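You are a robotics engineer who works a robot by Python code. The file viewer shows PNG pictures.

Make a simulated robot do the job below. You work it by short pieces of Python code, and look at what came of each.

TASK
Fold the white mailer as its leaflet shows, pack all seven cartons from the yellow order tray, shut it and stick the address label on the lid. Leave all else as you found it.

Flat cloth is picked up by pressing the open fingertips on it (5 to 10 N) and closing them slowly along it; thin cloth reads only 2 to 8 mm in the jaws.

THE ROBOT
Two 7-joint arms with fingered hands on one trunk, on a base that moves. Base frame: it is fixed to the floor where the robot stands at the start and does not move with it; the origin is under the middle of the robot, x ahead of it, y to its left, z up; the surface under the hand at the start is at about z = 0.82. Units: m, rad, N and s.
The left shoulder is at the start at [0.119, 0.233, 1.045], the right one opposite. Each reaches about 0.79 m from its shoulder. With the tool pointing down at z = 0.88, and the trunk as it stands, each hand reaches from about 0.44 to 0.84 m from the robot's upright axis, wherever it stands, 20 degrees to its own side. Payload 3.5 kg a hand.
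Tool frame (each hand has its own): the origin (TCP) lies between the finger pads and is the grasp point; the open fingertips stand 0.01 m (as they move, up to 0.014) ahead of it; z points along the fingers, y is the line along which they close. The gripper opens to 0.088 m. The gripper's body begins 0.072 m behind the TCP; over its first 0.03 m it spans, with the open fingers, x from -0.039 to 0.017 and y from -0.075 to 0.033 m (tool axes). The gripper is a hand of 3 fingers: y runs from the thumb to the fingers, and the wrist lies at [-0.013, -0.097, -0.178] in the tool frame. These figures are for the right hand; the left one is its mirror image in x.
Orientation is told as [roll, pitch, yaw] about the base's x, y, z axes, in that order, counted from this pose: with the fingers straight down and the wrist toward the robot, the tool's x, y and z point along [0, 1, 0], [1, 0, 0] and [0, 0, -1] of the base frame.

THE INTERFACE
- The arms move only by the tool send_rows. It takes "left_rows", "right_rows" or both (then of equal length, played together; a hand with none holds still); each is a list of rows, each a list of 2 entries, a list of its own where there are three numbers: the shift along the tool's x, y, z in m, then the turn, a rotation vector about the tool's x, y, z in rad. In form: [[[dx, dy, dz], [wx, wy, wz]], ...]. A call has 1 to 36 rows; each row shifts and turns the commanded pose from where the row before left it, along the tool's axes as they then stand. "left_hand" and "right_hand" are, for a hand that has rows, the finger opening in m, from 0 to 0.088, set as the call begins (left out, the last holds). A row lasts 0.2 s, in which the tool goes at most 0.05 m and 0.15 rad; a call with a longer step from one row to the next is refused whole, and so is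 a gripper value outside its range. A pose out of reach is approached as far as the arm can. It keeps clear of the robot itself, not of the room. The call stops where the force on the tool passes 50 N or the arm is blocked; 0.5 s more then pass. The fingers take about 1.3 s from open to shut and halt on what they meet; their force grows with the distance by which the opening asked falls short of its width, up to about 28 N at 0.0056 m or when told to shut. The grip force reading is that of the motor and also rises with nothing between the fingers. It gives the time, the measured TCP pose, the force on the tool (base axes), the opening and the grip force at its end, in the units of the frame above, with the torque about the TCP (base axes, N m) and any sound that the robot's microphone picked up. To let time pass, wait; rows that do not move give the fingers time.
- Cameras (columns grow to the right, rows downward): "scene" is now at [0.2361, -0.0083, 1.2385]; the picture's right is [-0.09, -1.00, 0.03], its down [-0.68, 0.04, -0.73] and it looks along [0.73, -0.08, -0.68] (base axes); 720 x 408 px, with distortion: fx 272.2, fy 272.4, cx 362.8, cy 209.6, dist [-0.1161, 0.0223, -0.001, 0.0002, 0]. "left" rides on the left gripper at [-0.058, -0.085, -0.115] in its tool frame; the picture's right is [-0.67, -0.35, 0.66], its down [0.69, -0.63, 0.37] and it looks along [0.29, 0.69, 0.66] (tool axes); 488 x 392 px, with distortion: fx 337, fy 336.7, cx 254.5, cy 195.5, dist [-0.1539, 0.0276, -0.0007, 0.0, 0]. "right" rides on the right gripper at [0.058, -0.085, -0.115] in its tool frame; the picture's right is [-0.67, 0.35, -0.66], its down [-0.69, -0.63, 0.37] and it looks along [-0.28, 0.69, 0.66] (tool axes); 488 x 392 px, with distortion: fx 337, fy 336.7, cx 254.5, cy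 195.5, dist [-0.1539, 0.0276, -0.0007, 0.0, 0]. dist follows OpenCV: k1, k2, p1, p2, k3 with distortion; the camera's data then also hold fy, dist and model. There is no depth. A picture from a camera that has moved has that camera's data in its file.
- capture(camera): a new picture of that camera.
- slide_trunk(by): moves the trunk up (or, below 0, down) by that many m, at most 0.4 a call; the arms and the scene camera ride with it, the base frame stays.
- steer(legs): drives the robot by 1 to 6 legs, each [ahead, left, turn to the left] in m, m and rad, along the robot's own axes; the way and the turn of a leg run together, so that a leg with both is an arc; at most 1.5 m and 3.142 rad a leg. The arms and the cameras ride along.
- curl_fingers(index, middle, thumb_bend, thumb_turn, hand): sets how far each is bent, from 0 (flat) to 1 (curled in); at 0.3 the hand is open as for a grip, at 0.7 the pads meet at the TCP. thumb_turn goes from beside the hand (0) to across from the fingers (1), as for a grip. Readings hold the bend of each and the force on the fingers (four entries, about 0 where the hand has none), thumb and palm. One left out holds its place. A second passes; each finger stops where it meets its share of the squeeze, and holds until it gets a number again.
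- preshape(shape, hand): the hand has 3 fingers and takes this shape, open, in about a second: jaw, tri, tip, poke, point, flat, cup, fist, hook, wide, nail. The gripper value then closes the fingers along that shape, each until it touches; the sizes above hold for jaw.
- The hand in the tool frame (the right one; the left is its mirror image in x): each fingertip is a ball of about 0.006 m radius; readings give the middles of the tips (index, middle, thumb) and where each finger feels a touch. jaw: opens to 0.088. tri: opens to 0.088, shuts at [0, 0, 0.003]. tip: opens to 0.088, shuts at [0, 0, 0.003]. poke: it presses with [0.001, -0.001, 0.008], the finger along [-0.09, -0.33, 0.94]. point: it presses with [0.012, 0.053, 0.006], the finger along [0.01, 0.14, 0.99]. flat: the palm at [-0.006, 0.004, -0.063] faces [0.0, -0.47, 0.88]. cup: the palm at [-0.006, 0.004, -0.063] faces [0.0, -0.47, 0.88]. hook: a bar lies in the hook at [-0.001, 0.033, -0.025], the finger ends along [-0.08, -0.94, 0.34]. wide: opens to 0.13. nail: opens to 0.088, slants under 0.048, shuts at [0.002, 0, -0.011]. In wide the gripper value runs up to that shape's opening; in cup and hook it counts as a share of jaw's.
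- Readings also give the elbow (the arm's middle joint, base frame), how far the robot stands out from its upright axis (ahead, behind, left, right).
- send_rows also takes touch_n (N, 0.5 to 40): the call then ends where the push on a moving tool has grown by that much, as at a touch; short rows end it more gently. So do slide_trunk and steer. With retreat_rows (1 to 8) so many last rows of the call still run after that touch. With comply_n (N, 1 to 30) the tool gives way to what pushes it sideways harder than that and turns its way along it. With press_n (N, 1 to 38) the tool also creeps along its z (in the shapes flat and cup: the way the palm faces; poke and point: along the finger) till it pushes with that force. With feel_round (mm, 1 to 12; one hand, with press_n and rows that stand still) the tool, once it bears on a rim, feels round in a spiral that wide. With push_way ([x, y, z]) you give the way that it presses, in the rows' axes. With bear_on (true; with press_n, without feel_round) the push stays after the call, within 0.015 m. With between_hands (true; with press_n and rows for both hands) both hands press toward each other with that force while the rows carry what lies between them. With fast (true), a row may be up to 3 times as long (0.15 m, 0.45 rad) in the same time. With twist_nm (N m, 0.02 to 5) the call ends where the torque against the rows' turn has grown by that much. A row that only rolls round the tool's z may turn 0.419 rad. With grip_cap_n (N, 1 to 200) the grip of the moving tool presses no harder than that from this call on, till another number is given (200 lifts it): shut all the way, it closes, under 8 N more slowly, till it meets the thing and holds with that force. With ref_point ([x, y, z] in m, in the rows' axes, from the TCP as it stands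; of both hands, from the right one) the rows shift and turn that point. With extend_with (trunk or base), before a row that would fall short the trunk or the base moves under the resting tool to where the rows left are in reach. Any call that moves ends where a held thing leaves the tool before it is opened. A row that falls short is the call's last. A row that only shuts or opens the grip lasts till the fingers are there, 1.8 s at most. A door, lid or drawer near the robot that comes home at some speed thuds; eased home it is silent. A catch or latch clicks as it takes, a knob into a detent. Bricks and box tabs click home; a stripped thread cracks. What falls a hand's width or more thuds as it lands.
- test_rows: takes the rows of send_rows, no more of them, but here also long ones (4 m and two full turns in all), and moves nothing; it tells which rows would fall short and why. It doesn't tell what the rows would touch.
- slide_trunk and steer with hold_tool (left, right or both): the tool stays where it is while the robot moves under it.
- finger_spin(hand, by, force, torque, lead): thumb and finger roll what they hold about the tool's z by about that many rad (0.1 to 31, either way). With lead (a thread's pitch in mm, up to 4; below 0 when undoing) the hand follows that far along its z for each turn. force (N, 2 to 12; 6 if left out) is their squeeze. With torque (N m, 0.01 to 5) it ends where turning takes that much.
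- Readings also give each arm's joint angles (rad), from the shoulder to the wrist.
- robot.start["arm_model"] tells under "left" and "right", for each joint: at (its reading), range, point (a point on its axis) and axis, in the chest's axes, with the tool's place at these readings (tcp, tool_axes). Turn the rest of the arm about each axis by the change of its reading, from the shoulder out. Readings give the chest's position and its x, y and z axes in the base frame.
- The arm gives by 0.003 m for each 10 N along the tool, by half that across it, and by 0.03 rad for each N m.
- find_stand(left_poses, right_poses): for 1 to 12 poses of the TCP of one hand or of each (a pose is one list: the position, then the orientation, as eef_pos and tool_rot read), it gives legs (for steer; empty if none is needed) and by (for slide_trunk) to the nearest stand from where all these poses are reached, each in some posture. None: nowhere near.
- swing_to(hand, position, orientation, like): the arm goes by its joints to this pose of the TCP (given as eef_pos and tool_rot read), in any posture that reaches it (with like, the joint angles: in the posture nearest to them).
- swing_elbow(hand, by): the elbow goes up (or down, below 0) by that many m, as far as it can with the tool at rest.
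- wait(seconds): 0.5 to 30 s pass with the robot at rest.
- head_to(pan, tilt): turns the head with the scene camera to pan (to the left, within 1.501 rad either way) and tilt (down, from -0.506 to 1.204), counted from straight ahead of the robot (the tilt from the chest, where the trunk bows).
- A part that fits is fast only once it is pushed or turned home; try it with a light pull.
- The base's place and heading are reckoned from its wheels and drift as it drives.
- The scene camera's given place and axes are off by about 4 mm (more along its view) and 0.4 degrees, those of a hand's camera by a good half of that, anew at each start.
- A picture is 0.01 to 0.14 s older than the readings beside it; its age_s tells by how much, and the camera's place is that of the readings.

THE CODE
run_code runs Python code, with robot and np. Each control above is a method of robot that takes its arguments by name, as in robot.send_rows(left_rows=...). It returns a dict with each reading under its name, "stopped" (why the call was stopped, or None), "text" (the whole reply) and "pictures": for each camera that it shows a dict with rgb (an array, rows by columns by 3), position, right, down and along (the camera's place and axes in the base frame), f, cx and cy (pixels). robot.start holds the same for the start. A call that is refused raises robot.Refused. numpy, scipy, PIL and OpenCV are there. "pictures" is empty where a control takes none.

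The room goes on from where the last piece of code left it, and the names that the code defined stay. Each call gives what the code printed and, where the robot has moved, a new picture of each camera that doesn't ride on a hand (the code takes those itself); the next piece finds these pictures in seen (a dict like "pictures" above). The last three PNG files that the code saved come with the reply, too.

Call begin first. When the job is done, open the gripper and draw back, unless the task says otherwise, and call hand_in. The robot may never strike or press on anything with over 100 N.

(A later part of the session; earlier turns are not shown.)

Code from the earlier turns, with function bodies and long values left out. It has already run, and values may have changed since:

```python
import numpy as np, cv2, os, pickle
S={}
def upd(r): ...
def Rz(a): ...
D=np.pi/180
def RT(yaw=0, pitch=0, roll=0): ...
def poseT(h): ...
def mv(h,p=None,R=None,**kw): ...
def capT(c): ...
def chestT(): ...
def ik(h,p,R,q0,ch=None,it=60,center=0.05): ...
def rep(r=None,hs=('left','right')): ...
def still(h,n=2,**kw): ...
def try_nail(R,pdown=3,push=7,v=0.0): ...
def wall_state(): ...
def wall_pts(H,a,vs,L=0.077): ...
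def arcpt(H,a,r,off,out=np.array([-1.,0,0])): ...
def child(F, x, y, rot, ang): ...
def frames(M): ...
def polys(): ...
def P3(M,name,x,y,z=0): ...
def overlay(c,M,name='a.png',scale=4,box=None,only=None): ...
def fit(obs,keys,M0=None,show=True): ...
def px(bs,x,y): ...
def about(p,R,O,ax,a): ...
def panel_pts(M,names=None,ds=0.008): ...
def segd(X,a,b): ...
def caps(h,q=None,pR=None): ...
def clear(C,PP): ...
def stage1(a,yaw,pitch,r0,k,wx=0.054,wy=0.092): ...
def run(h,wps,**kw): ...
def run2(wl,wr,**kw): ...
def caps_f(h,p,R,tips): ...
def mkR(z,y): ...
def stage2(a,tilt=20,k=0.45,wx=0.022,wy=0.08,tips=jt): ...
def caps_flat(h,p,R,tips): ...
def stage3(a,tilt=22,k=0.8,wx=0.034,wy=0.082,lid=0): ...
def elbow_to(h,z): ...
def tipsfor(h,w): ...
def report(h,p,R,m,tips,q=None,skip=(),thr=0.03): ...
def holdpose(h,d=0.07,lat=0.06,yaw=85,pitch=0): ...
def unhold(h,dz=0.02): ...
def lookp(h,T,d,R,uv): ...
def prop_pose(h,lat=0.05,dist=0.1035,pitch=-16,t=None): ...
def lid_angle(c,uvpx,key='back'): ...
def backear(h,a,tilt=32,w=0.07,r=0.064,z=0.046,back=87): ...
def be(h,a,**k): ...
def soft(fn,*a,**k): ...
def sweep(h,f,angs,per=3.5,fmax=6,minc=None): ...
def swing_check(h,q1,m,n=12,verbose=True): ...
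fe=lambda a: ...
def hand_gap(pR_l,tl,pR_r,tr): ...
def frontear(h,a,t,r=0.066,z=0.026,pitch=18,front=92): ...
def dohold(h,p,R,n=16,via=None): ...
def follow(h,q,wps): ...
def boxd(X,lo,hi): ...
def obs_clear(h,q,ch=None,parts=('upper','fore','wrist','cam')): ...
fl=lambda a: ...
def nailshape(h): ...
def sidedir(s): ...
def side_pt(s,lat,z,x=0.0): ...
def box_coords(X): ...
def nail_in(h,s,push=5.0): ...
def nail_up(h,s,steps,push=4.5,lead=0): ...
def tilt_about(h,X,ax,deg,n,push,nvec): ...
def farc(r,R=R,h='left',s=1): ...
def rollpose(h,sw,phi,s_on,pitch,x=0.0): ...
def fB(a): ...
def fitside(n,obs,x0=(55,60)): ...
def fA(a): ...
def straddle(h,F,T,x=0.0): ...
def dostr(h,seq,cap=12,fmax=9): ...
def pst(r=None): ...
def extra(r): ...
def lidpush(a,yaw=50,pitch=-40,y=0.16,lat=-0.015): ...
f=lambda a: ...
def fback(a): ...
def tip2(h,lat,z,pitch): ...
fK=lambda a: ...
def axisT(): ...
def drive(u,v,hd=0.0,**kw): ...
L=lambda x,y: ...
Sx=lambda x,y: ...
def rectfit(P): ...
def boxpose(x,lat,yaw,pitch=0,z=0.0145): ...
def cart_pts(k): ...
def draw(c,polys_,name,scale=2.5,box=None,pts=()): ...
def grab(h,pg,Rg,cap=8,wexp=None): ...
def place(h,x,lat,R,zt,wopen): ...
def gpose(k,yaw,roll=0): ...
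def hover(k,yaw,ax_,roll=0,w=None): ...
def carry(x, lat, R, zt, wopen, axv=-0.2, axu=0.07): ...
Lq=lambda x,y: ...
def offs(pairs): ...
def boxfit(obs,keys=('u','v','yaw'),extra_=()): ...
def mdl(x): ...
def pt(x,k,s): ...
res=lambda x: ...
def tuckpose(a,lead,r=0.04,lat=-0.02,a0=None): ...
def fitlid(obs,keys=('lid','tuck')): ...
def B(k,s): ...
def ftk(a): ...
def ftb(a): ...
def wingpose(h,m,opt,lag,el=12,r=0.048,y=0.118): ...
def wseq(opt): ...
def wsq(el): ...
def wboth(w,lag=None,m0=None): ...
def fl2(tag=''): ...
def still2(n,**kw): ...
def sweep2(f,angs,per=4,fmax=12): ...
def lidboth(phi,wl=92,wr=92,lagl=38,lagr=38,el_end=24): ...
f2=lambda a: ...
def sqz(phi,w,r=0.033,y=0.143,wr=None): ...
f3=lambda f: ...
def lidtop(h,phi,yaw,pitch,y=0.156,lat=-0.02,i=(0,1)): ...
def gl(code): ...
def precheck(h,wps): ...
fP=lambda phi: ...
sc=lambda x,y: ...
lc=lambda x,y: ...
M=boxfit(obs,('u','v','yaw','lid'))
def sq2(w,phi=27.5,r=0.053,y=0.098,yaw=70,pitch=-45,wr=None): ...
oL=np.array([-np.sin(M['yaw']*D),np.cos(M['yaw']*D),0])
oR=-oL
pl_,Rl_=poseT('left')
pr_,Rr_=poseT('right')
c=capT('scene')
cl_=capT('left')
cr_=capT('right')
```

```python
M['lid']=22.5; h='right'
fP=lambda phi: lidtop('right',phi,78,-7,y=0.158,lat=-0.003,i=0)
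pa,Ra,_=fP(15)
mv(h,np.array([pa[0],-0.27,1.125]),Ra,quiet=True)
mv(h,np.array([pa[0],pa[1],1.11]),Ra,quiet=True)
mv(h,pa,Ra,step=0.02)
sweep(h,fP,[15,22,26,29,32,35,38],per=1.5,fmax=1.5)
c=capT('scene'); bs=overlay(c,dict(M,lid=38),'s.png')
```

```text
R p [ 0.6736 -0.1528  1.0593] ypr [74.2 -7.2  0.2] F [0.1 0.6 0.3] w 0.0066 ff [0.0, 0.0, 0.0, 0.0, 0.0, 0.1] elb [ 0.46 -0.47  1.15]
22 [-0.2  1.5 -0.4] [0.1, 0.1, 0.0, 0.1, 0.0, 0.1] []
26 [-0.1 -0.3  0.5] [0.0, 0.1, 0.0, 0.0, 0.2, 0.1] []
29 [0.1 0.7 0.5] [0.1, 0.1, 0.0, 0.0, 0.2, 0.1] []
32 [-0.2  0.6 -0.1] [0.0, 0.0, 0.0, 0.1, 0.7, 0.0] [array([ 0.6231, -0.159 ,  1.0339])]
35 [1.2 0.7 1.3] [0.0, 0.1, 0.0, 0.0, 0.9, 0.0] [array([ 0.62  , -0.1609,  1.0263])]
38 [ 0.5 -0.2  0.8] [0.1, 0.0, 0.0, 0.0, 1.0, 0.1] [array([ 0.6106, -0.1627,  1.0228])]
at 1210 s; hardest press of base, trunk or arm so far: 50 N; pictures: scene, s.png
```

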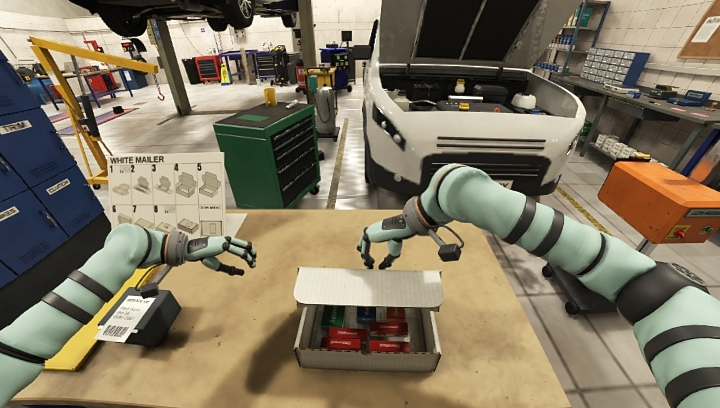

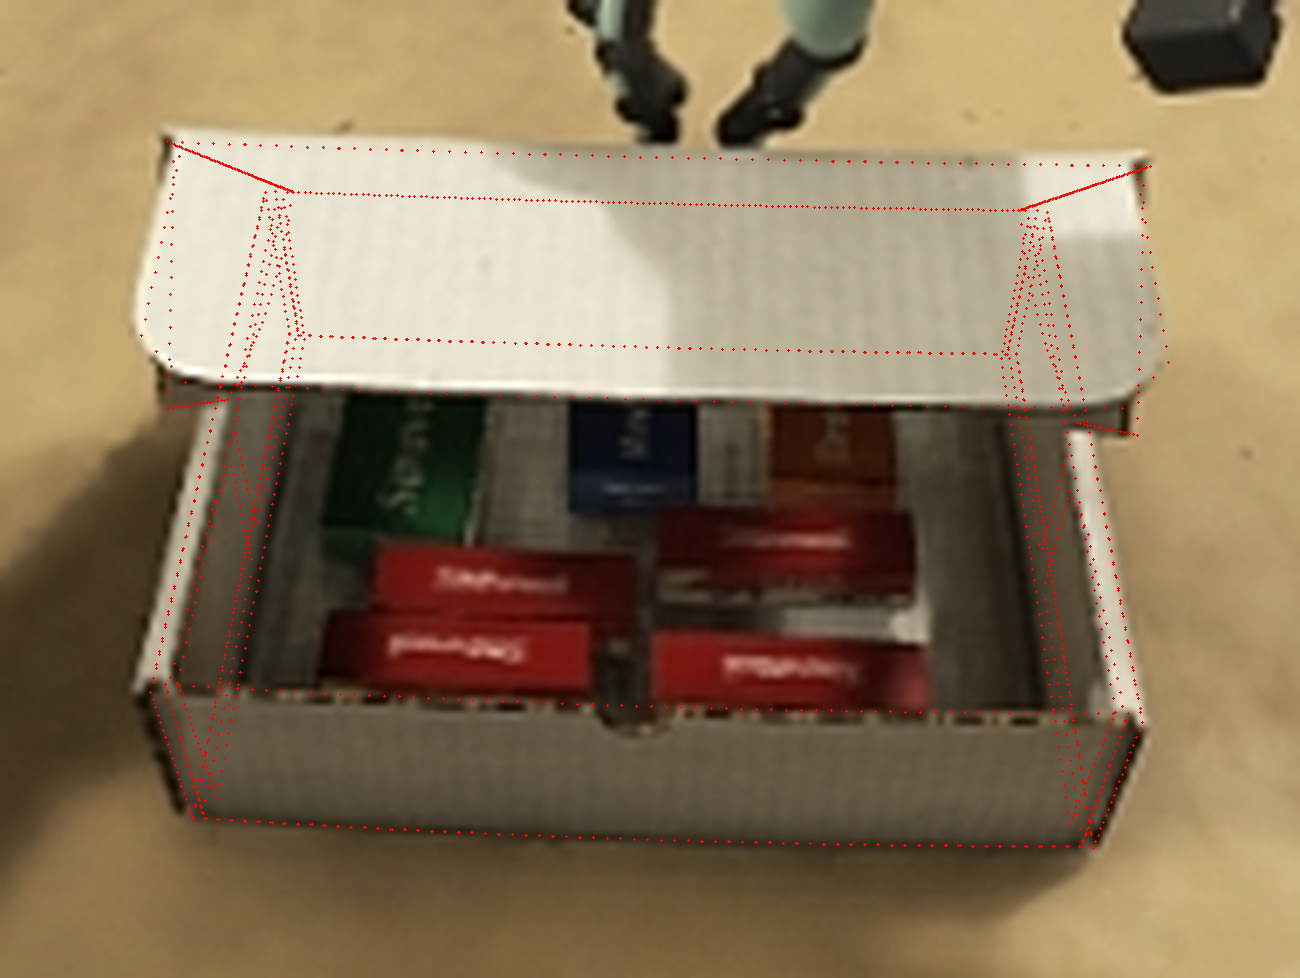

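```python
sweep(h,fP,[38,45,52,59,66,73,80],per=2,fmax=3)
c=capT('scene'); bs=overlay(c,dict(M,lid=80),'s.png')
cl_=capT('left'); overlay(cl_,dict(M,lid=80),'l.png',scale=2.5,box=(0,0,488,392))
```

```text
45 [ 1.1 -0.6  1.3] [0.0, 0.0, 0.0, 0.0, 1.4, 0.0] [array([ 0.5959, -0.159 ,  1.0105])]
52 [1.1 0.7 1.3] [0.0, 0.1, 0.0, 0.1, 1.8, 0.1] [array([ 0.582 , -0.1569,  0.9981])]
59 [0.2 1.1 0.7] [0.0, 0.0, 0.0, 0.0, 1.8, 0.1] [array([ 0.5724, -0.1581,  0.9827])]
66 [ 1.  -0.2  1.4] [0.1, 0.0, 0.0, 0.1, 1.8, 0.0] [array([ 0.5622, -0.159 ,  0.9652])]
73 [0.  0.8 0.9] [0.0, 0.0, 0.0, 0.0, 1.2, 0.0] [array([ 0.5507, -0.156 ,  0.948 ])]
80 [ 0.  -0.9  2.2] [0.0, 0.1, 0.0, 0.0, 1.4, 0.1] [array([ 0.5477, -0.1561,  0.9296])]
at 1217 s; hardest press of base, trunk or arm so far: 50 N; pictures: scene, s.png, l.png
```

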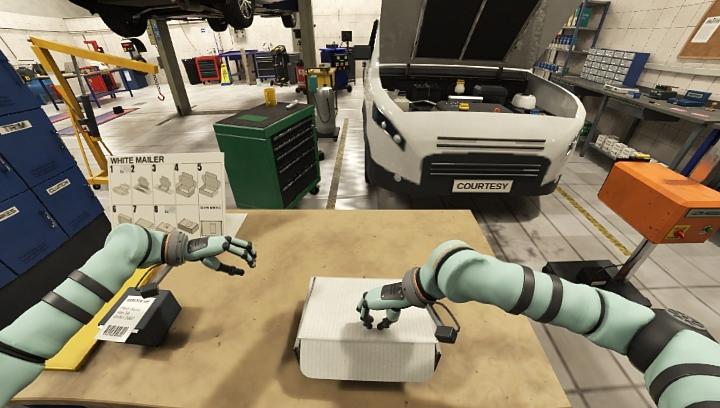

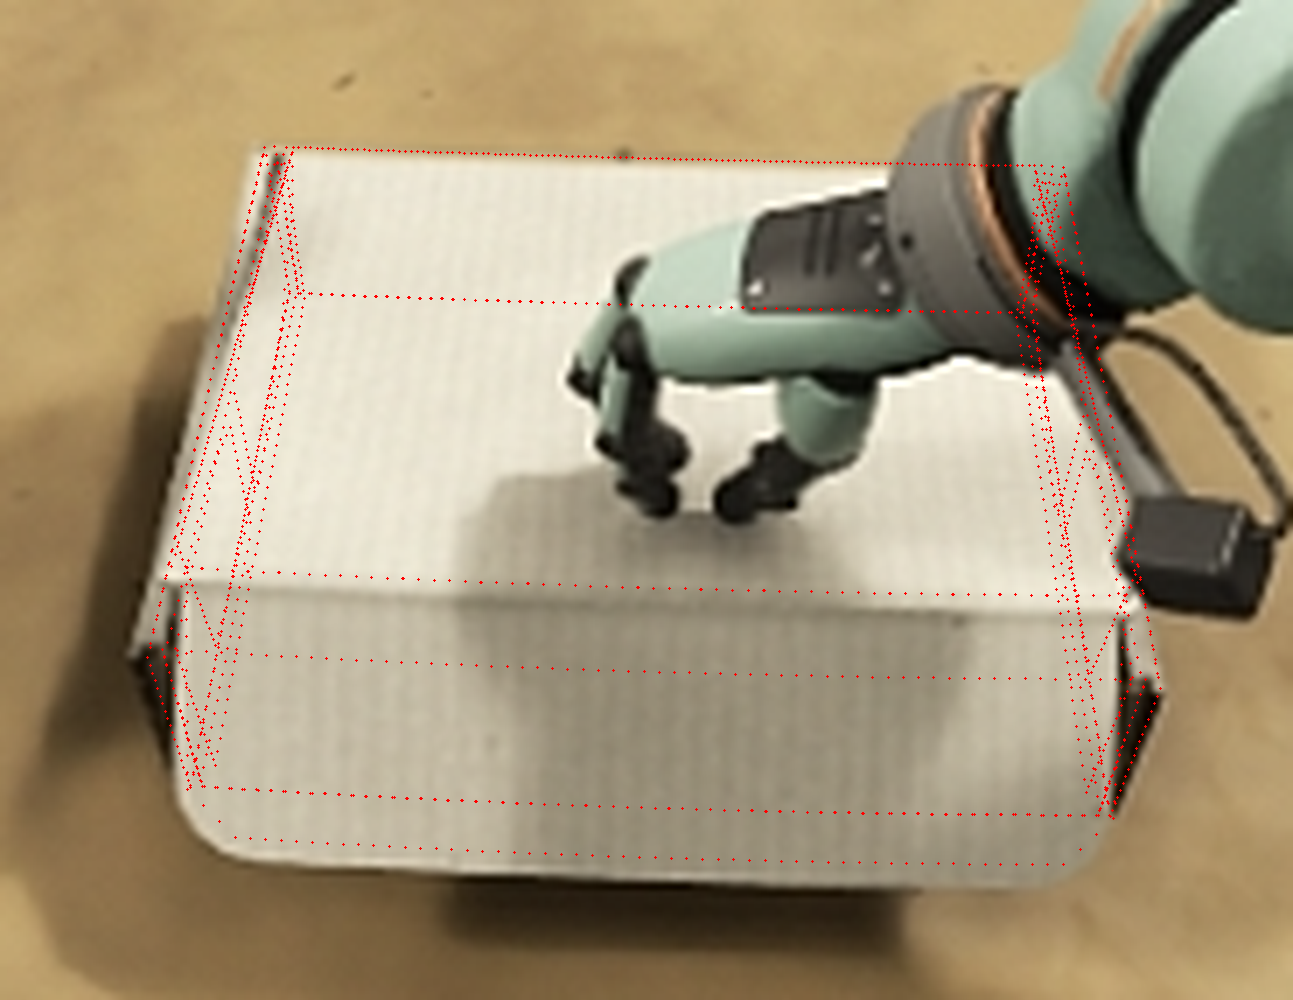

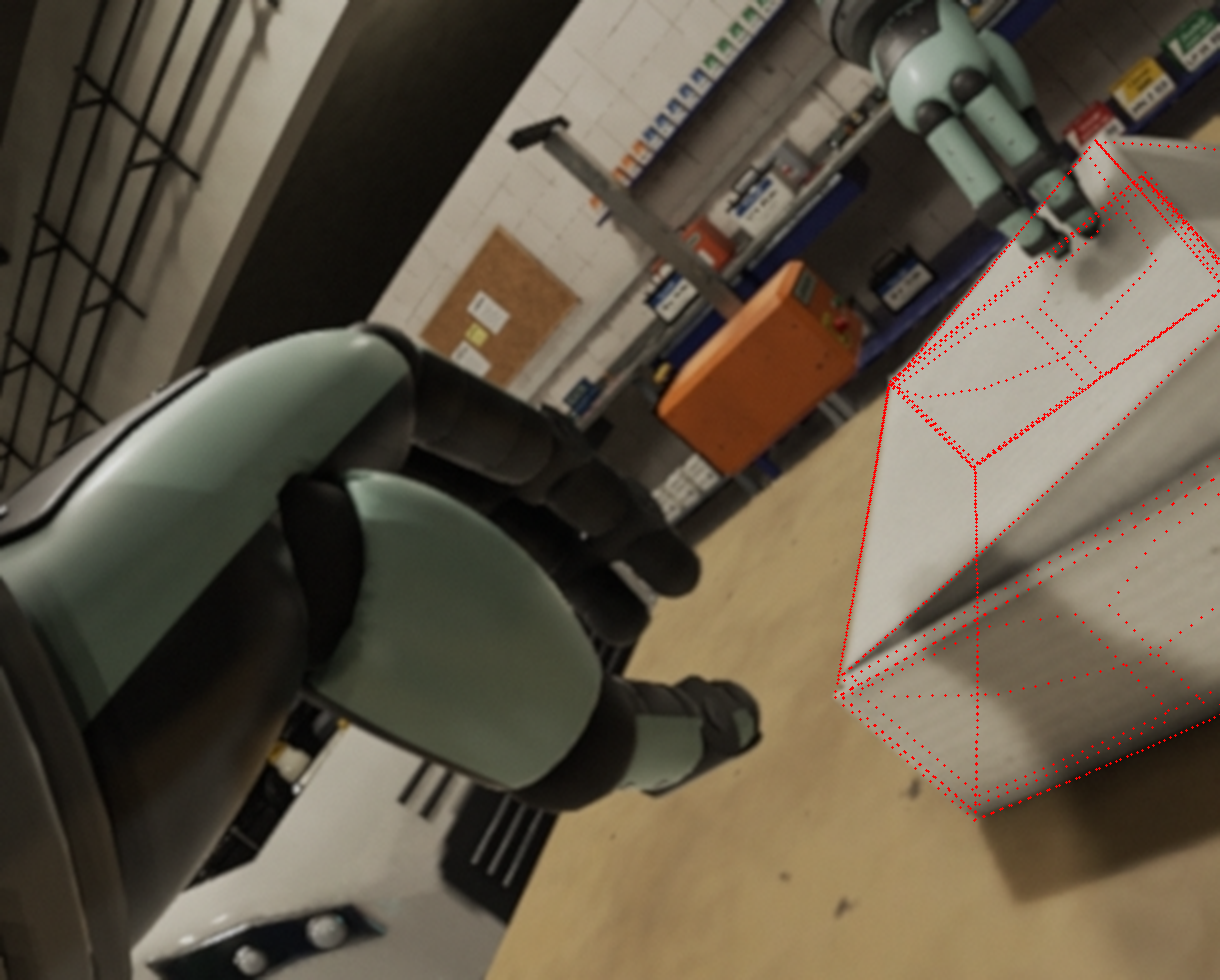

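```python
sweep(h,fP,[80,73,67,62,58,54,50,44],per=1.5,fmax=3)
p_,R_=poseT(h)
mv(h,p_+[0,0,0.06],R_,quiet=True)
mv(h,side_pt(-1,0.22,1.06,-0.02),RT(M['yaw']+66,-25))
c=capT('scene'); cr_=capT('right'); cl_=capT('left')
M['lid']=55
bs=overlay(c,M,'s.png'); overlay(cl_,M,'l.png',scale=2.5,box=(0,0,488,392)); overlay(cr_,M,'r.png',scale=2.5,box=(0,0,488,392))
```

```text
73 [ 1.1 -0.3  0.3] [0.0, 0.1, 0.0, 0.1, 0.6, 0.0] [array([ 0.5521, -0.1576,  0.9471])]
67 [0.2 0.2 1.3] [0.0, 0.0, 0.0, 0.0, 0.4, 0.1] [array([ 0.5582, -0.1586,  0.9626])]
62 [ 0.1 -0.2  0.4] [0.1, 0.0, 0.1, 0.0, 0.2, 0.0] []
58 [0.  0.4 0.1] [0.1, 0.0, 0.0, 0.0, 0.0, 0.0] []
54 [ 0.6 -0.3 -0.3] [0.0, 0.0, 0.0, 0.0, 0.0, 0.0] []
50 [0.1 0.4 0. ] [0.0, 0.0, 0.1, 0.0, 0.1, 0.0] []
44 [0.2 0.2 0.4] [0.0, 0.0, 0.1, 0.0, 0.1, 0.1] []
R p [ 0.5786 -0.3551  1.0581] ypr [ 62.6 -24.9  -0.3] F [-0.2 -0.4  0.2] w 0.0072 ff [0.0, 0.0, 0.0, 0.1, 0.0, 0.1] elb [ 0.26 -0.64  1.13]
at 1226 s; hardest press of base, trunk or arm so far: 50 N; pictures: scene, s.png, l.png, r.png
```

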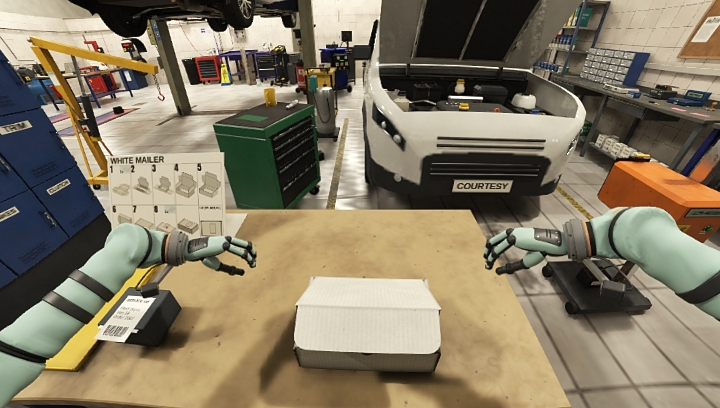

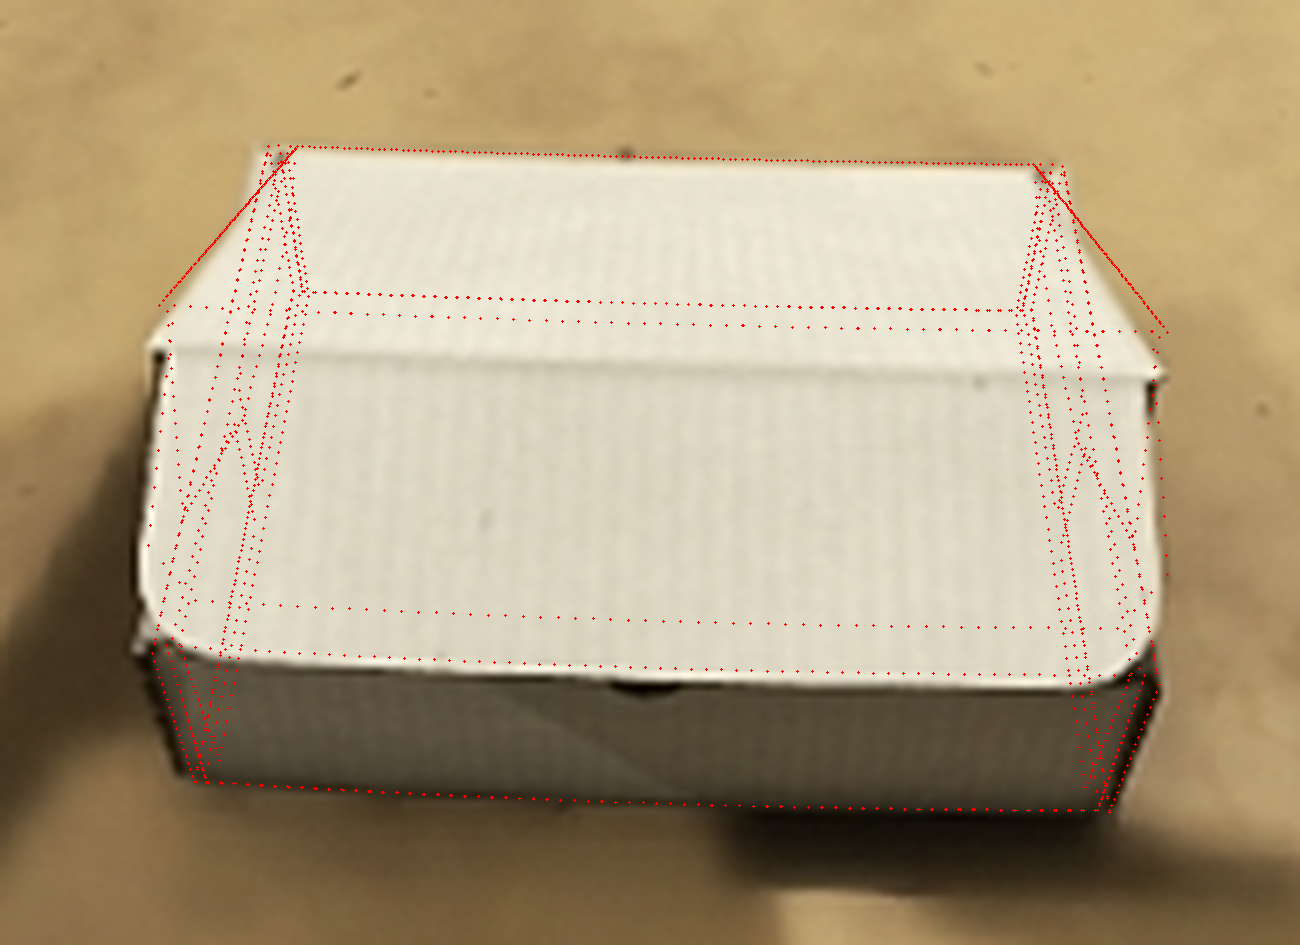

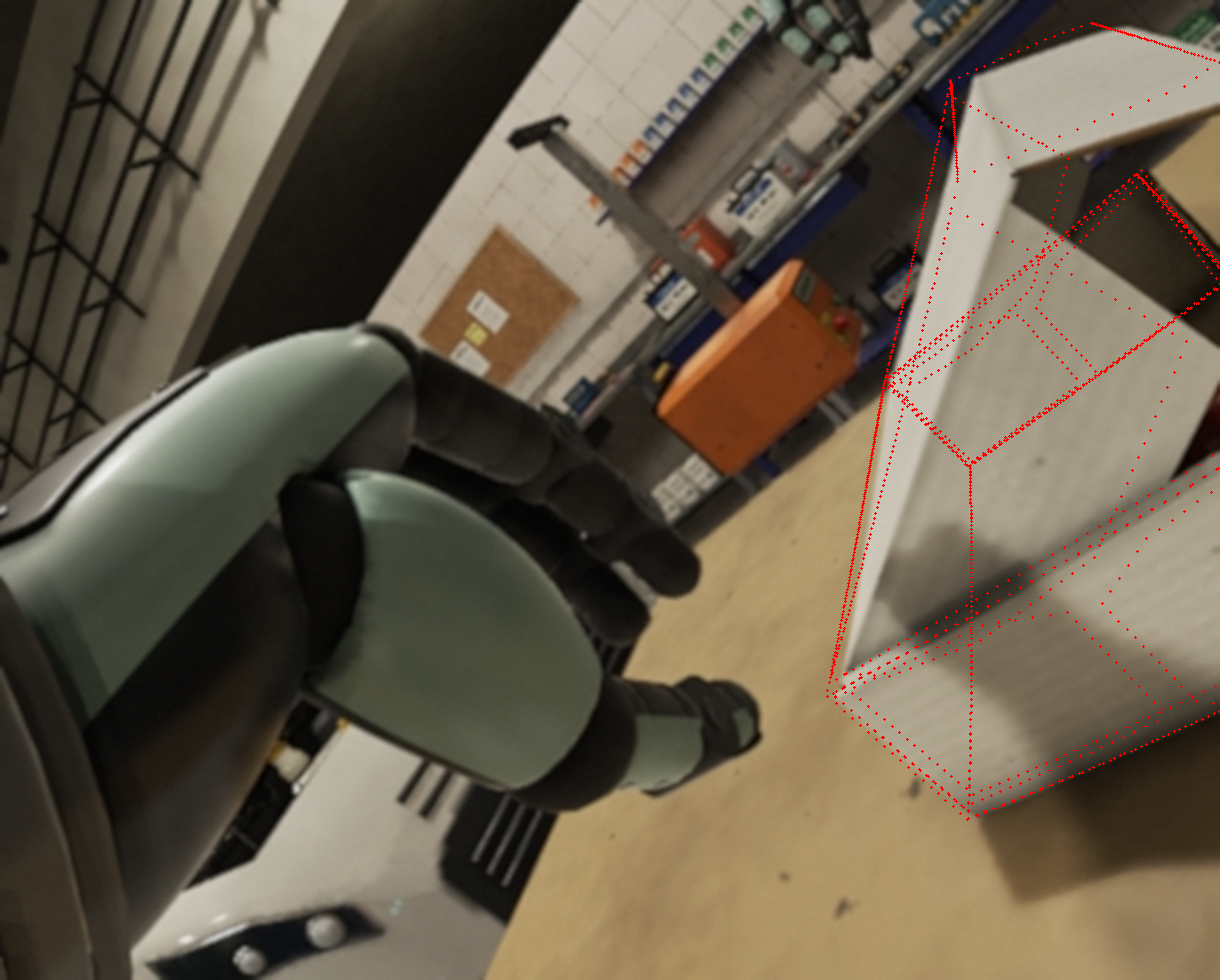

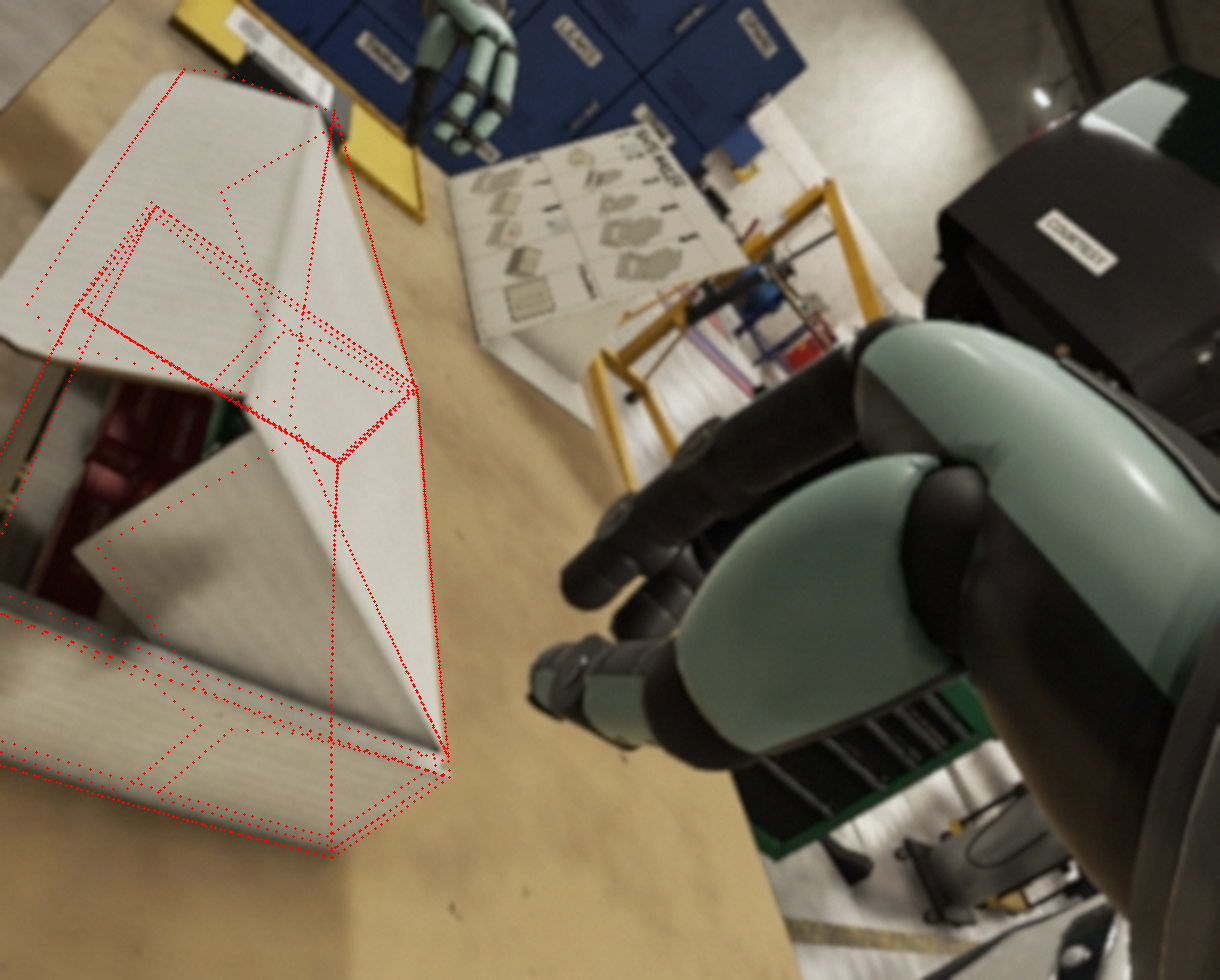

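```python
s_=lambda x,y: px(bs,x,y); hb=lambda x,y:((x+.5)/2.5-.5,(y+.5)/2.5-.5)
obs=[(c,'base',B('tf',1),s_(133,652)),(c,'base',B('tf',-1),s_(1162,688)),(c,'base',B('bf',1),s_(180,775)),(c,'base',B('bf',-1),s_(1113,812)),
     (c,'base',B('tb',1),s_(256,150)),(c,'base',B('tb',-1),s_(1066,170)),
     (c,'lid',(0.18,0.127,-0.001),s_(146,346)),(c,'lid',(0.18,-0.127,-0.001),s_(1167,374)),(c,'tuck',(0.07,0.0,-0.001),s_(650,678)),
     (cl_,'lid',(0.18,0.127,-0.001),hb(1013,174)),(cl_,'base',B('tb',1),hb(838,697)),(cl_,'base',B('bb',1),hb(968,816)),
     (cr_,'lid',(0.18,-0.127,-0.001),hb(243,398)),(cr_,'base',B('tb',-1),hb(447,773)),(cr_,'base',B('bb',-1),hb(333,850))]
M=boxfit(obs,('u','v','yaw','lid','tuck'))
print(axisT())
ch0=chestT(); chb=(ch0[0]-np.array([0.05,0,0]),ch0[1])
tl_=tipsfor('left',0.02); out=[]
for yaw in (-60,-70,-80,-90):
  for pitch in (-30,-20,-10,0):
    for roll in (-20,-10,0,10,20):
        R_=RT(M['yaw']+yaw,pitch,roll)
        ex=P3(M,'base',1,0)-P3(M,'base',0,0)
        k=int(np.argmin([(R_@t)@ex for t in tl_])); X=P3(M,'base',0.093+0.0062,0.02,0.066); p_=X-R_@tl_[k]
        d=report('left',p_,R_,M,tl_,thr=1); 
        dd={k_:v_[0] for k_,v_ in d.items() if k_ not in('tht','idx','mid')}
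        q_,e_,mg=ik('left',p_,R_,np.array(S['left_joint angles']),ch=chb)
        out.append((min(dd.values()),min(dd,key=dd.get),yaw,pitch,roll,k,round(mg,2),round(q_[3],2),np.round(e_,3)))
for o_ in sorted(out,key=lambda o:-o[0])[:40]: print(o_)
print(d)
```

```text
{'u': np.float64(0.6092), 'v': np.float64(-0.1332), 'yaw': np.float64(-3.5905), 'lid': np.float64(58.3889), 'tuck': np.float64(63.0695)} [ 0.5  1.8 -0.6  1.   1.8  3.1 -2.4  1.9  0.1  0.1 -0.8  0.   0.1  1.2 -0.9  1.1 -0.9 -0.1 -2.1  1.  -3.   0.   2.9  0.9  0.   4.5 -0.8 -0.6 -3.1 -0.9]
[ 0.1287 -0.1073 -0.033 ]
(0.019, 'thb', -90, 0, -20, 0, 0.01, np.float64(0.04), np.float64(0.084))
(0.017, 'thb', -90, 0, -10, 0, 0.01, np.float64(0.04), np.float64(0.055))
(0.015, 'thb', -80, 0, -20, 2, 0.01, np.float64(0.04), np.float64(0.072))
(0.015, 'thb', -90, 0, 0, 0, 0.01, np.float64(0.04), np.float64(0.024))
(0.014, 'thb', -80, 0, -10, 2, 0.01, np.float64(0.04), np.float64(0.042))
(0.014, 'thb', -90, -10, -20, 0, 0.43, np.float64(0.47), np.float64(0.081))
(0.013, 'thb', -70, 0, -20, 2, 0.01, np.float64(0.04), np.float64(0.055))
(0.012, 'thb', -60, 0, -20, 2, 0.01, np.float64(0.04), np.float64(0.037))
(0.012, 'thb', -70, 0, -10, 2, 0.03, np.float64(0.07), np.float64(0.028))
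(0.012, 'thb', -80, -10, -20, 2, 0.01, np.float64(0.04), np.float64(0.067))
(0.012, 'thb', -90, -30, -20, 0, 0.26, np.float64(0.39), np.float64(0.102))
(0.012, 'thb', -90, -20, -20, 0, 0.38, np.float64(0.43), np.float64(0.092))
(0.012, 'thb', -90, 0, 10, 0, 0.47, np.float64(0.51), np.float64(0.0))
(0.011, 'thb', -80, 0, 0, 2, 0.06, np.float64(0.09), np.float64(0.013))
(0.01, 'thb', -60, 0, -10, 2, 0.03, np.float64(0.07), np.float64(0.011))
(0.01, 'thb', -70, -10, -20, 2, 0.01, np.float64(0.04), np.float64(0.046))
(0.01, 'thb', -80, -10, -10, 2, 0.01, np.float64(0.04), np.float64(0.036))
(0.01, 'thb', -90, -10, -10, 0, 0.38, np.float64(0.42), np.float64(0.051))
(0.009, 'thb', -70, 0, 0, 2, 0.34, np.float64(0.37), np.float64(0.0))
(0.008, 'thb', -60, -10, -20, 2, 0.01, np.float64(0.04), np.float64(0.023))
(0.008, 'thb', -60, 0, 0, 2, 0.6, np.float64(0.63), np.float64(0.0))
(0.008, 'thb', -70, -10, -10, 2, 0.01, np.float64(0.04), np.float64(0.015))
(0.008, 'thb', -80, -20, -20, 2, 0.45, np.float64(0.48), np.float64(0.054))
(0.007, 'thb', -80, -10, 0, 2, 0.11, np.float64(0.14), np.float64(0.003))
(0.007, 'thb', -80, 0, 10, 2, 0.62, np.float64(0.68), np.float64(0.0))
(0.007, 'thb', -90, -10, 0, 0, 0.01, np.float64(0.04), np.float64(0.025))
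(0.006, 'thb', -70, 0, 10, 2, 0.68, np.float64(0.81), np.float64(0.0))
(0.006, 'thb', -90, -30, -10, 0, 0.37, np.float64(0.4), np.float64(0.07))
(0.006, 'thb', -90, -20, -10, 0, 0.41, np.float64(0.45), np.float64(0.059))
(0.005, 'thb', -60, -10, -10, 2, 0.43, np.float64(0.47), np.float64(0.0))
(0.005, 'thb', -80, -20, -10, 2, 0.01, np.float64(0.04), np.float64(0.033))
(0.004, 'thb', -60, 0, 10, 2, 0.73, np.float64(0.9), np.float64(0.0))
(0.004, 'thb', -70, -20, -20, 2, 0.01, np.float64(0.04), np.float64(0.04))
(0.004, 'thb', -70, -20, -10, 2, 0.03, np.float64(0.07), np.float64(0.009))
(0.004, 'thb', -70, -10, 0, 2, 0.59, np.float64(0.63), np.float64(0.0))
(0.004, 'thb', -80, -30, -20, 2, 0.41, np.float64(0.44), np.float64(0.064))
(0.004, 'thb', -90, -10, 10, 0, 0.45, np.float64(0.48), np.float64(0.0))
(0.003, 'thb', -60, -10, 0, 2, 0.71, np.float64(0.83), np.float64(0.0))
(0.003, 'thb', -80, -20, 0, 2, 0.16, np.float64(0.19), np.float64(0.001))
(0.003, 'cam', -90, 0, 20, 0, 0.73, np.float64(0.89), np.float64(0.0))
{'wrist': (0.044, 'lid'), 'flange': (0.04, 'lid'), 'cam': (0.003, 'wL'), 'camarm': (0.015, 'wL'), 'palm': (0.022, 'lid'), 'idx': (-0.006, 'lid'), 'mid': (0.009, 'back'), 'thb': (0.007, 'lid'), 'tht': (-0.0, 'lid')}
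at 1226 s; hardest press of base, trunk or arm so far: 50 N; pictures: none, as the robot has not moved
```

```python
def chest_at(u,v,hd,dz=0):
    a=axisT(); c0,A0=chestT(); Q=Rz(hd*D-a[2]); return (np.array([u,v,0])+Q@(c0-np.array([a[0],a[1],0]))+[0,0,dz],Q@A0)
def bstop(yaw,pitch,roll,lat=0.03,z=0.066,gap=0.0,tips=None):
    tips=np.array(S['left_fingertips']) if tips is None else tips
    R_=RT(M['yaw']+yaw,pitch,roll); ex=P3(M,'base',1,0)-P3(M,'base',0,0)
    k=int(np.argmin([(R_@t)@ex for t in tips])); X=P3(M,'base',0.093+0.0062+gap,lat,z); return X-R_@tips[k],R_
def thumbp(phi,a,yaw=20,pitch=-15,r0=0.054,lat=0.0,tip=None,off=0.0):
    m=dict(M,lid=phi,tuck=a); r=r0-0.006*((phi+a)-121)*D
    X=P3(m,'tuck',r,lat,-0.0075-off); R_=RT(M['yaw']+yaw,pitch)
    tip=np.array(S['right_fingertips'][2]) if tip is None else tip
    return X-R_@tip,R_,m
PATH=[(58.4,62),(65,66),(68.5,74),(67.5,85),(64.5,96),(64.5,104),(68,104),(73,103)]
for ph,a in PATH:
    m=dict(M,lid=ph,tuck=a); print(ph,a,'tip',np.round(box_coords(P3(m,'tuck',0.07,0,0)),4))
tr88=np.array([[0.005,0.049,0.002],[-0.009,0.05,0.003],[0,-0.05,0.001]])
for st in [(0.11,-0.107,-15),(0.11,-0.08,-20),(0.12,-0.06,-15)]:
    ch=chest_at(*st); print(st)
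    for ypr in [(-90,0,0),(-85,0,-5),(-80,0,0),(-80,5,0),(-75,0,-10),(-70,5,-5)]:
        p_,R_=bstop(*ypr); q_,e_,mg=ik('left',p_,R_,np.array([1.3,0.6,-0.8,1.0,2.1,-1.5,-0.3]),ch=ch)
        print('  L',ypr,q_.round(2),round(mg,2),np.round(e_,3),report('left',p_,R_,M,np.array(S['left_fingertips']),thr=0.025))
    for yaw,pitch in [(20,-15),(35,-15)]:
        for ph,a in (PATH[0],PATH[-1]):
            p_,R_,m=thumbp(ph,a,yaw,pitch,tip=tr88[2]); q_,e_,mg=ik('right',p_,R_,np.array(S['right_joint angles']),ch=ch)
            wr=p_+R_@np.array([-0.013,-0.097,-0.178])
            print('  R',yaw,pitch,q_.round(2),round(mg,2),np.round(e_,3),'wrist r',round(np.hypot(wr[0]-st[0],wr[1]-st[1]),3),report('right',p_,R_,m,tr88,thr=0.02))
```

```text
58.4 62 tip [-0.1196 -0.      0.141 ]
65 66 tip [-0.1222  0.      0.1124]
68.5 74 tip [-0.1165  0.      0.0927]
67.5 85 tip [-0.1051  0.      0.0889]
64.5 96 tip [-0.0923  0.      0.0934]
64.5 104 tip [-0.0829  0.      0.0907]
68 104 tip [-0.0832  0.      0.0799]
73 103 tip [-0.0838  0.      0.0647]
(0.11, -0.107, -15)
  L (-90, 0, 0) [ 0.99  0.6  -0.5   1.1   1.91 -1.63 -0.52] 0.96 0.0 {'idx': (-0.001, 'lid'), 'mid': (0.014, 'back'), 'thb': (0.014, 'lid'), 'tht': (0.004, 'lid')}
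  L (-85, 0, -5) [ 1.    0.58 -0.48  1.05  1.92 -1.66 -0.42] 0.95 0.0 {'idx': (0.001, 'lid'), 'mid': (0.015, 'back'), 'thb': (0.013, 'lid'), 'tht': (0.002, 'lid')}
  L (-80, 0, 0) [ 1.    0.62 -0.62  1.19  1.79 -1.43 -0.33] 1.02 0.0 {'idx': (0.001, 'lid'), 'mid': (0.016, 'back'), 'thb': (0.011, 'lid'), 'tht': (-0.001, 'lid')}
  L (-80, 5, 0) [ 1.06  0.61 -0.69  1.16  1.78 -1.47 -0.27] 1.01 0.0 {'idx': (0.001, 'lid'), 'mid': (0.016, 'back'), 'thb': (0.012, 'lid'), 'tht': (-0.001, 'lid')}
  L (-75, 0, -10) [ 1.03  0.54 -0.51  1.03  1.85 -1.58 -0.24] 0.94 0.0 {'idx': (0.005, 'back'), 'mid': (0.019, 'back'), 'thb': (0.013, 'back'), 'tht': (0.0, 'back')}
  L (-70, 5, -5) [ 1.06  0.62 -0.69  1.14  1.77 -1.44 -0.09] 1.02 0.0 {'idx': (0.008, 'back'), 'mid': (0.021, 'back'), 'thb': (0.012, 'lid'), 'tht': (-0.001, 'lid')}
  R 20 -15 [ 1.24  0.35 -1.09  2.    0.96 -1.79  1.7 ] 0.51 0.0 wrist r 0.311 {'idx': (0.018, 'lid'), 'tht': (0.003, 'tuck')}
  R 20 -15 [ 1.    0.26 -1.05  1.86  0.69 -1.61  1.45] 0.65 0.0 wrist r 0.331 {'idx': (-0.002, 'lid'), 'mid': (-0.001, 'lid'), 'thb': (-0.007, 'lid'), 'tht': (0.0, 'front')}
  R 35 -15 [ 1.24  0.42 -1.09  2.    0.98 -1.48  1.36] 0.51 0.0 wrist r 0.328 {'idx': (0.012, 'lid'), 'mid': (0.015, 'lid'), 'tht': (0.003, 'tuck')}
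  R 35 -15 [ 1.04  0.34 -1.07  1.86  0.78 -1.33  1.15] 0.66 0.0 wrist r 0.348 {'idx': (-0.001, 'lid'), 'mid': (0.0, 'lid'), 'thb': (-0.007, 'tuck'), 'tht': (0.0, 'front')}
(0.11, -0.08, -20)
  L (-90, 0, 0) [ 0.93  0.69 -0.51  1.2   1.9  -1.57 -0.46] 0.96 0.0 {'idx': (-0.001, 'lid'), 'mid': (0.014, 'back'), 'thb': (0.014, 'lid'), 'tht': (0.004, 'lid')}
  L (-85, 0, -5) [ 0.94  0.67 -0.49  1.16  1.92 -1.6  -0.36] 0.94 0.0 {'idx': (0.001, 'lid'), 'mid': (0.015, 'back'), 'thb': (0.013, 'lid'), 'tht': (0.002, 'lid')}
  L (-80, 0, 0) [ 0.96  0.7  -0.64  1.27  1.78 -1.37 -0.26] 1.09 0.0 {'idx': (0.001, 'lid'), 'mid': (0.016, 'back'), 'thb': (0.011, 'lid'), 'tht': (-0.001, 'lid')}
  L (-80, 5, 0) [ 1.02  0.69 -0.7   1.24  1.77 -1.42 -0.19] 1.09 0.0 {'idx': (0.001, 'lid'), 'mid': (0.016, 'back'), 'thb': (0.012, 'lid'), 'tht': (-0.001, 'lid')}
  L (-75, 0, -10) [ 0.97  0.62 -0.53  1.13  1.85 -1.51 -0.17] 1.01 0.0 {'idx': (0.005, 'back'), 'mid': (0.019, 'back'), 'thb': (0.013, 'back'), 'tht': (0.0, 'back')}
  L (-70, 5, -5) [ 1.02  0.7  -0.71  1.23  1.76 -1.39 -0.02] 1.1 0.0 {'idx': (0.008, 'back'), 'mid': (0.021, 'back'), 'thb': (0.012, 'lid'), 'tht': (-0.001, 'lid')}
  R 20 -15 [ 1.25  0.35 -1.1   1.98  0.95 -1.68  1.59] 0.53 0.0 wrist r 0.317 {'idx': (0.018, 'lid'), 'tht': (0.003, 'tuck')}
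  R 20 -15 [ 1.03  0.27 -1.07  1.83  0.71 -1.51  1.37] 0.67 0.0 wrist r 0.337 {'idx': (-0.002, 'lid'), 'mid': (-0.001, 'lid'), 'thb': (-0.007, 'lid'), 'tht': (0.0, 'front')}
  R 35 -15 [ 1.25  0.41 -1.09  1.97  1.   -1.38  1.25] 0.55 0.0 wrist r 0.335 {'idx': (0.012, 'lid'), 'mid': (0.015, 'lid'), 'tht': (0.003, 'tuck')}
  R 35 -15 [ 1.07  0.34 -1.09  1.82  0.82 -1.24  1.05] 0.69 0.0 wrist r 0.355 {'idx': (-0.001, 'lid'), 'mid': (0.0, 'lid'), 'thb': (-0.007, 'tuck'), 'tht': (0.0, 'front')}
(0.12, -0.06, -15)
  L (-90, 0, 0) [ 1.03  0.53 -0.56  1.09  1.85 -1.57 -0.47] 0.93 0.0 {'idx': (-0.001, 'lid'), 'mid': (0.014, 'back'), 'thb': (0.014, 'lid'), 'tht': (0.004, 'lid')}
  L (-85, 0, -5) [ 1.04  0.51 -0.54  1.04  1.86 -1.6  -0.38] 0.91 0.0 {'idx': (0.001, 'lid'), 'mid': (0.015, 'back'), 'thb': (0.013, 'lid'), 'tht': (0.002, 'lid')}
  L (-80, 0, 0) [ 1.06  0.54 -0.68  1.16  1.73 -1.38 -0.27] 0.94 0.0 {'idx': (0.001, 'lid'), 'mid': (0.016, 'back'), 'thb': (0.011, 'lid'), 'tht': (-0.001, 'lid')}
  L (-80, 5, 0) [ 1.11  0.52 -0.74  1.12  1.73 -1.43 -0.21] 0.92 0.0 {'idx': (0.001, 'lid'), 'mid': (0.016, 'back'), 'thb': (0.012, 'lid'), 'tht': (-0.001, 'lid')}
  L (-75, 0, -10) [ 1.07  0.46 -0.56  1.    1.8  -1.51 -0.2 ] 0.86 0.0 {'idx': (0.005, 'back'), 'mid': (0.019, 'back'), 'thb': (0.013, 'back'), 'tht': (0.0, 'back')}
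  L (-70, 5, -5) [ 1.12  0.53 -0.75  1.1   1.72 -1.4  -0.04] 0.93 0.0 {'idx': (0.008, 'back'), 'mid': (0.021, 'back'), 'thb': (0.012, 'lid'), 'tht': (-0.001, 'lid')}
  R 20 -15 [ 1.16  0.49 -1.05  2.13  0.98 -1.77  1.65] 0.38 0.0 wrist r 0.314 {'idx': (0.018, 'lid'), 'tht': (0.003, 'tuck')}
  R 20 -15 [ 0.91  0.39 -0.99  1.99  0.71 -1.6   1.38] 0.53 0.0 wrist r 0.333 {'idx': (-0.002, 'lid'), 'mid': (-0.001, 'lid'), 'thb': (-0.007, 'lid'), 'tht': (0.0, 'front')}
  R 35 -15 [ 1.16  0.56 -1.03  2.12  1.01 -1.46  1.3 ] 0.4 0.0 wrist r 0.333 {'idx': (0.012, 'lid'), 'mid': (0.015, 'lid'), 'tht': (0.003, 'tuck')}
  R 35 -15 [ 0.96  0.47 -1.02  1.97  0.82 -1.31  1.09] 0.54 0.0 wrist r 0.352 {'idx': (-0.001, 'lid'), 'mid': (0.0, 'lid'), 'thb': (-0.007, 'tuck'), 'tht': (0.0, 'front')}
at 1226 s; hardest press of base, trunk or arm so far: 50 N; pictures: none, as the robot has not moved
```

```python
run2([(np.array([0.62,0.20,1.13]),RT(-62,-15))],[(np.array([0.58,-0.33,1.13]),RT(55,-18))])
r=drive(0.075,-0.08,-20); print(axisT())
r=robot.head_to(pan=0.25,tilt=0.55); upd(r); rep()
c=capT('scene'); bs=overlay(c,M,'s.png')
```

```text
L p [0.6183 0.2003 1.1286] ypr [-61.7 -14.9  -0.2] F [-1.  -0.6  0.5] w 0.02 ff [0.1, 0.0, 0.1, 0.1, 0.1, 0.0] elb [0.3  0.41 1.19]
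R p [ 0.5799 -0.3311  1.1305] ypr [ 54.8 -18.    0.1] F [-0.9 -0.5  0.2] w 0.0072 ff [0.1, 0.1, 0.0, 0.0, 0.1, 0.0] elb [ 0.29 -0.63  1.2 ]
axis [ 0.0757 -0.0767 -0.353 ] None []
[ 0.0757 -0.0767 -0.353 ]
L p [0.6428 0.0643 1.1293] ypr [-80.2 -15.   -0.1] F [-0.3 -0.  -0.3] w 0.02 ff [0.1, 0.1, 0.0, 0.1, 0.1, 0.1] elb [0.41 0.36 1.2 ]
R p [ 0.4386 -0.4288  1.1306] ypr [ 36.3 -18.    0.2] F [ 0.4 -0.5  0.2] w 0.0072 ff [0.0, 0.0, 0.0, 0.0, 0.0, 0.0] elb [ 0.06 -0.62  1.2 ]
at 1230 s; hardest press of base, trunk or arm so far: 50 N; pictures: scene, s.png
```

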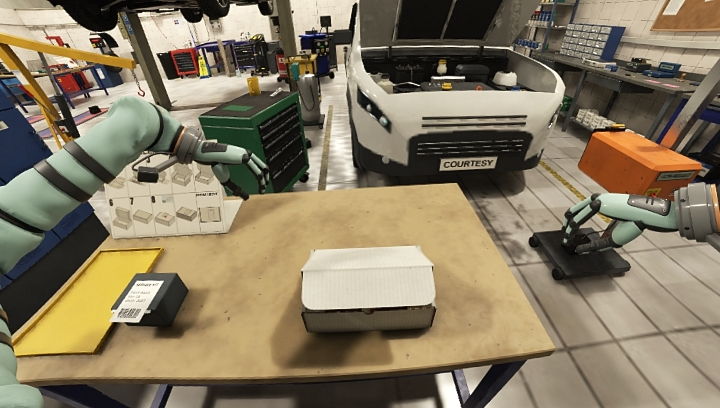

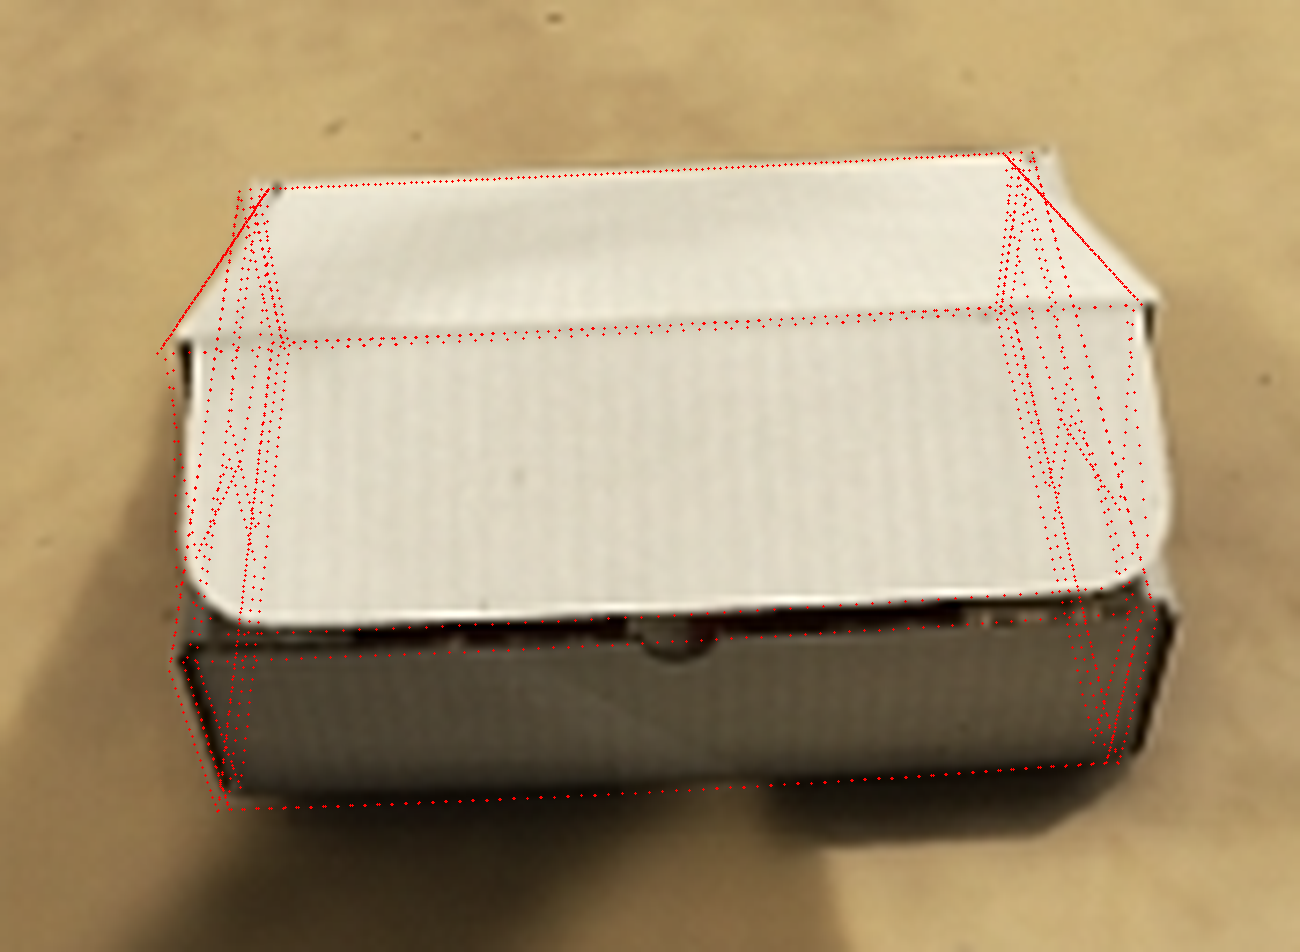

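```python
run2([(side_pt(1,0.25,1.01,-0.02),RT(M['yaw']-70,-33))],[(side_pt(-1,0.235,1.03,-0.04),RT(M['yaw']+58,-25))])
still('right',n=7,w=0.088) if False else None
c=capT('scene'); cr_=capT('right'); cl_=capT('left')
bs=overlay(c,M,'s.png'); overlay(cl_,M,'l.png',scale=2.5,box=(0,0,488,392)); overlay(cr_,M,'r.png',scale=2.5,box=(0,0,488,392))
```

```text
L p [0.606  0.117  1.0117] ypr [-73.6 -32.8  -0.1] F [-1.1  0.3  0. ] w 0.02 ff [0.0, 0.0, 0.0, 0.0, 0.0, 0.1] elb [0.3  0.4  1.08]
R p [ 0.5543 -0.3634  1.0286] ypr [ 54.5 -24.9  -0.1] F [ 0.7  1.  -0.5] w 0.0072 ff [0.0, 0.1, 0.0, 0.1, 0.0, 0.1] elb [ 0.2  -0.57  1.09]
at 1233 s; hardest press of base, trunk or arm so far: 50 N; pictures: scene, s.png, l.png, r.png
```

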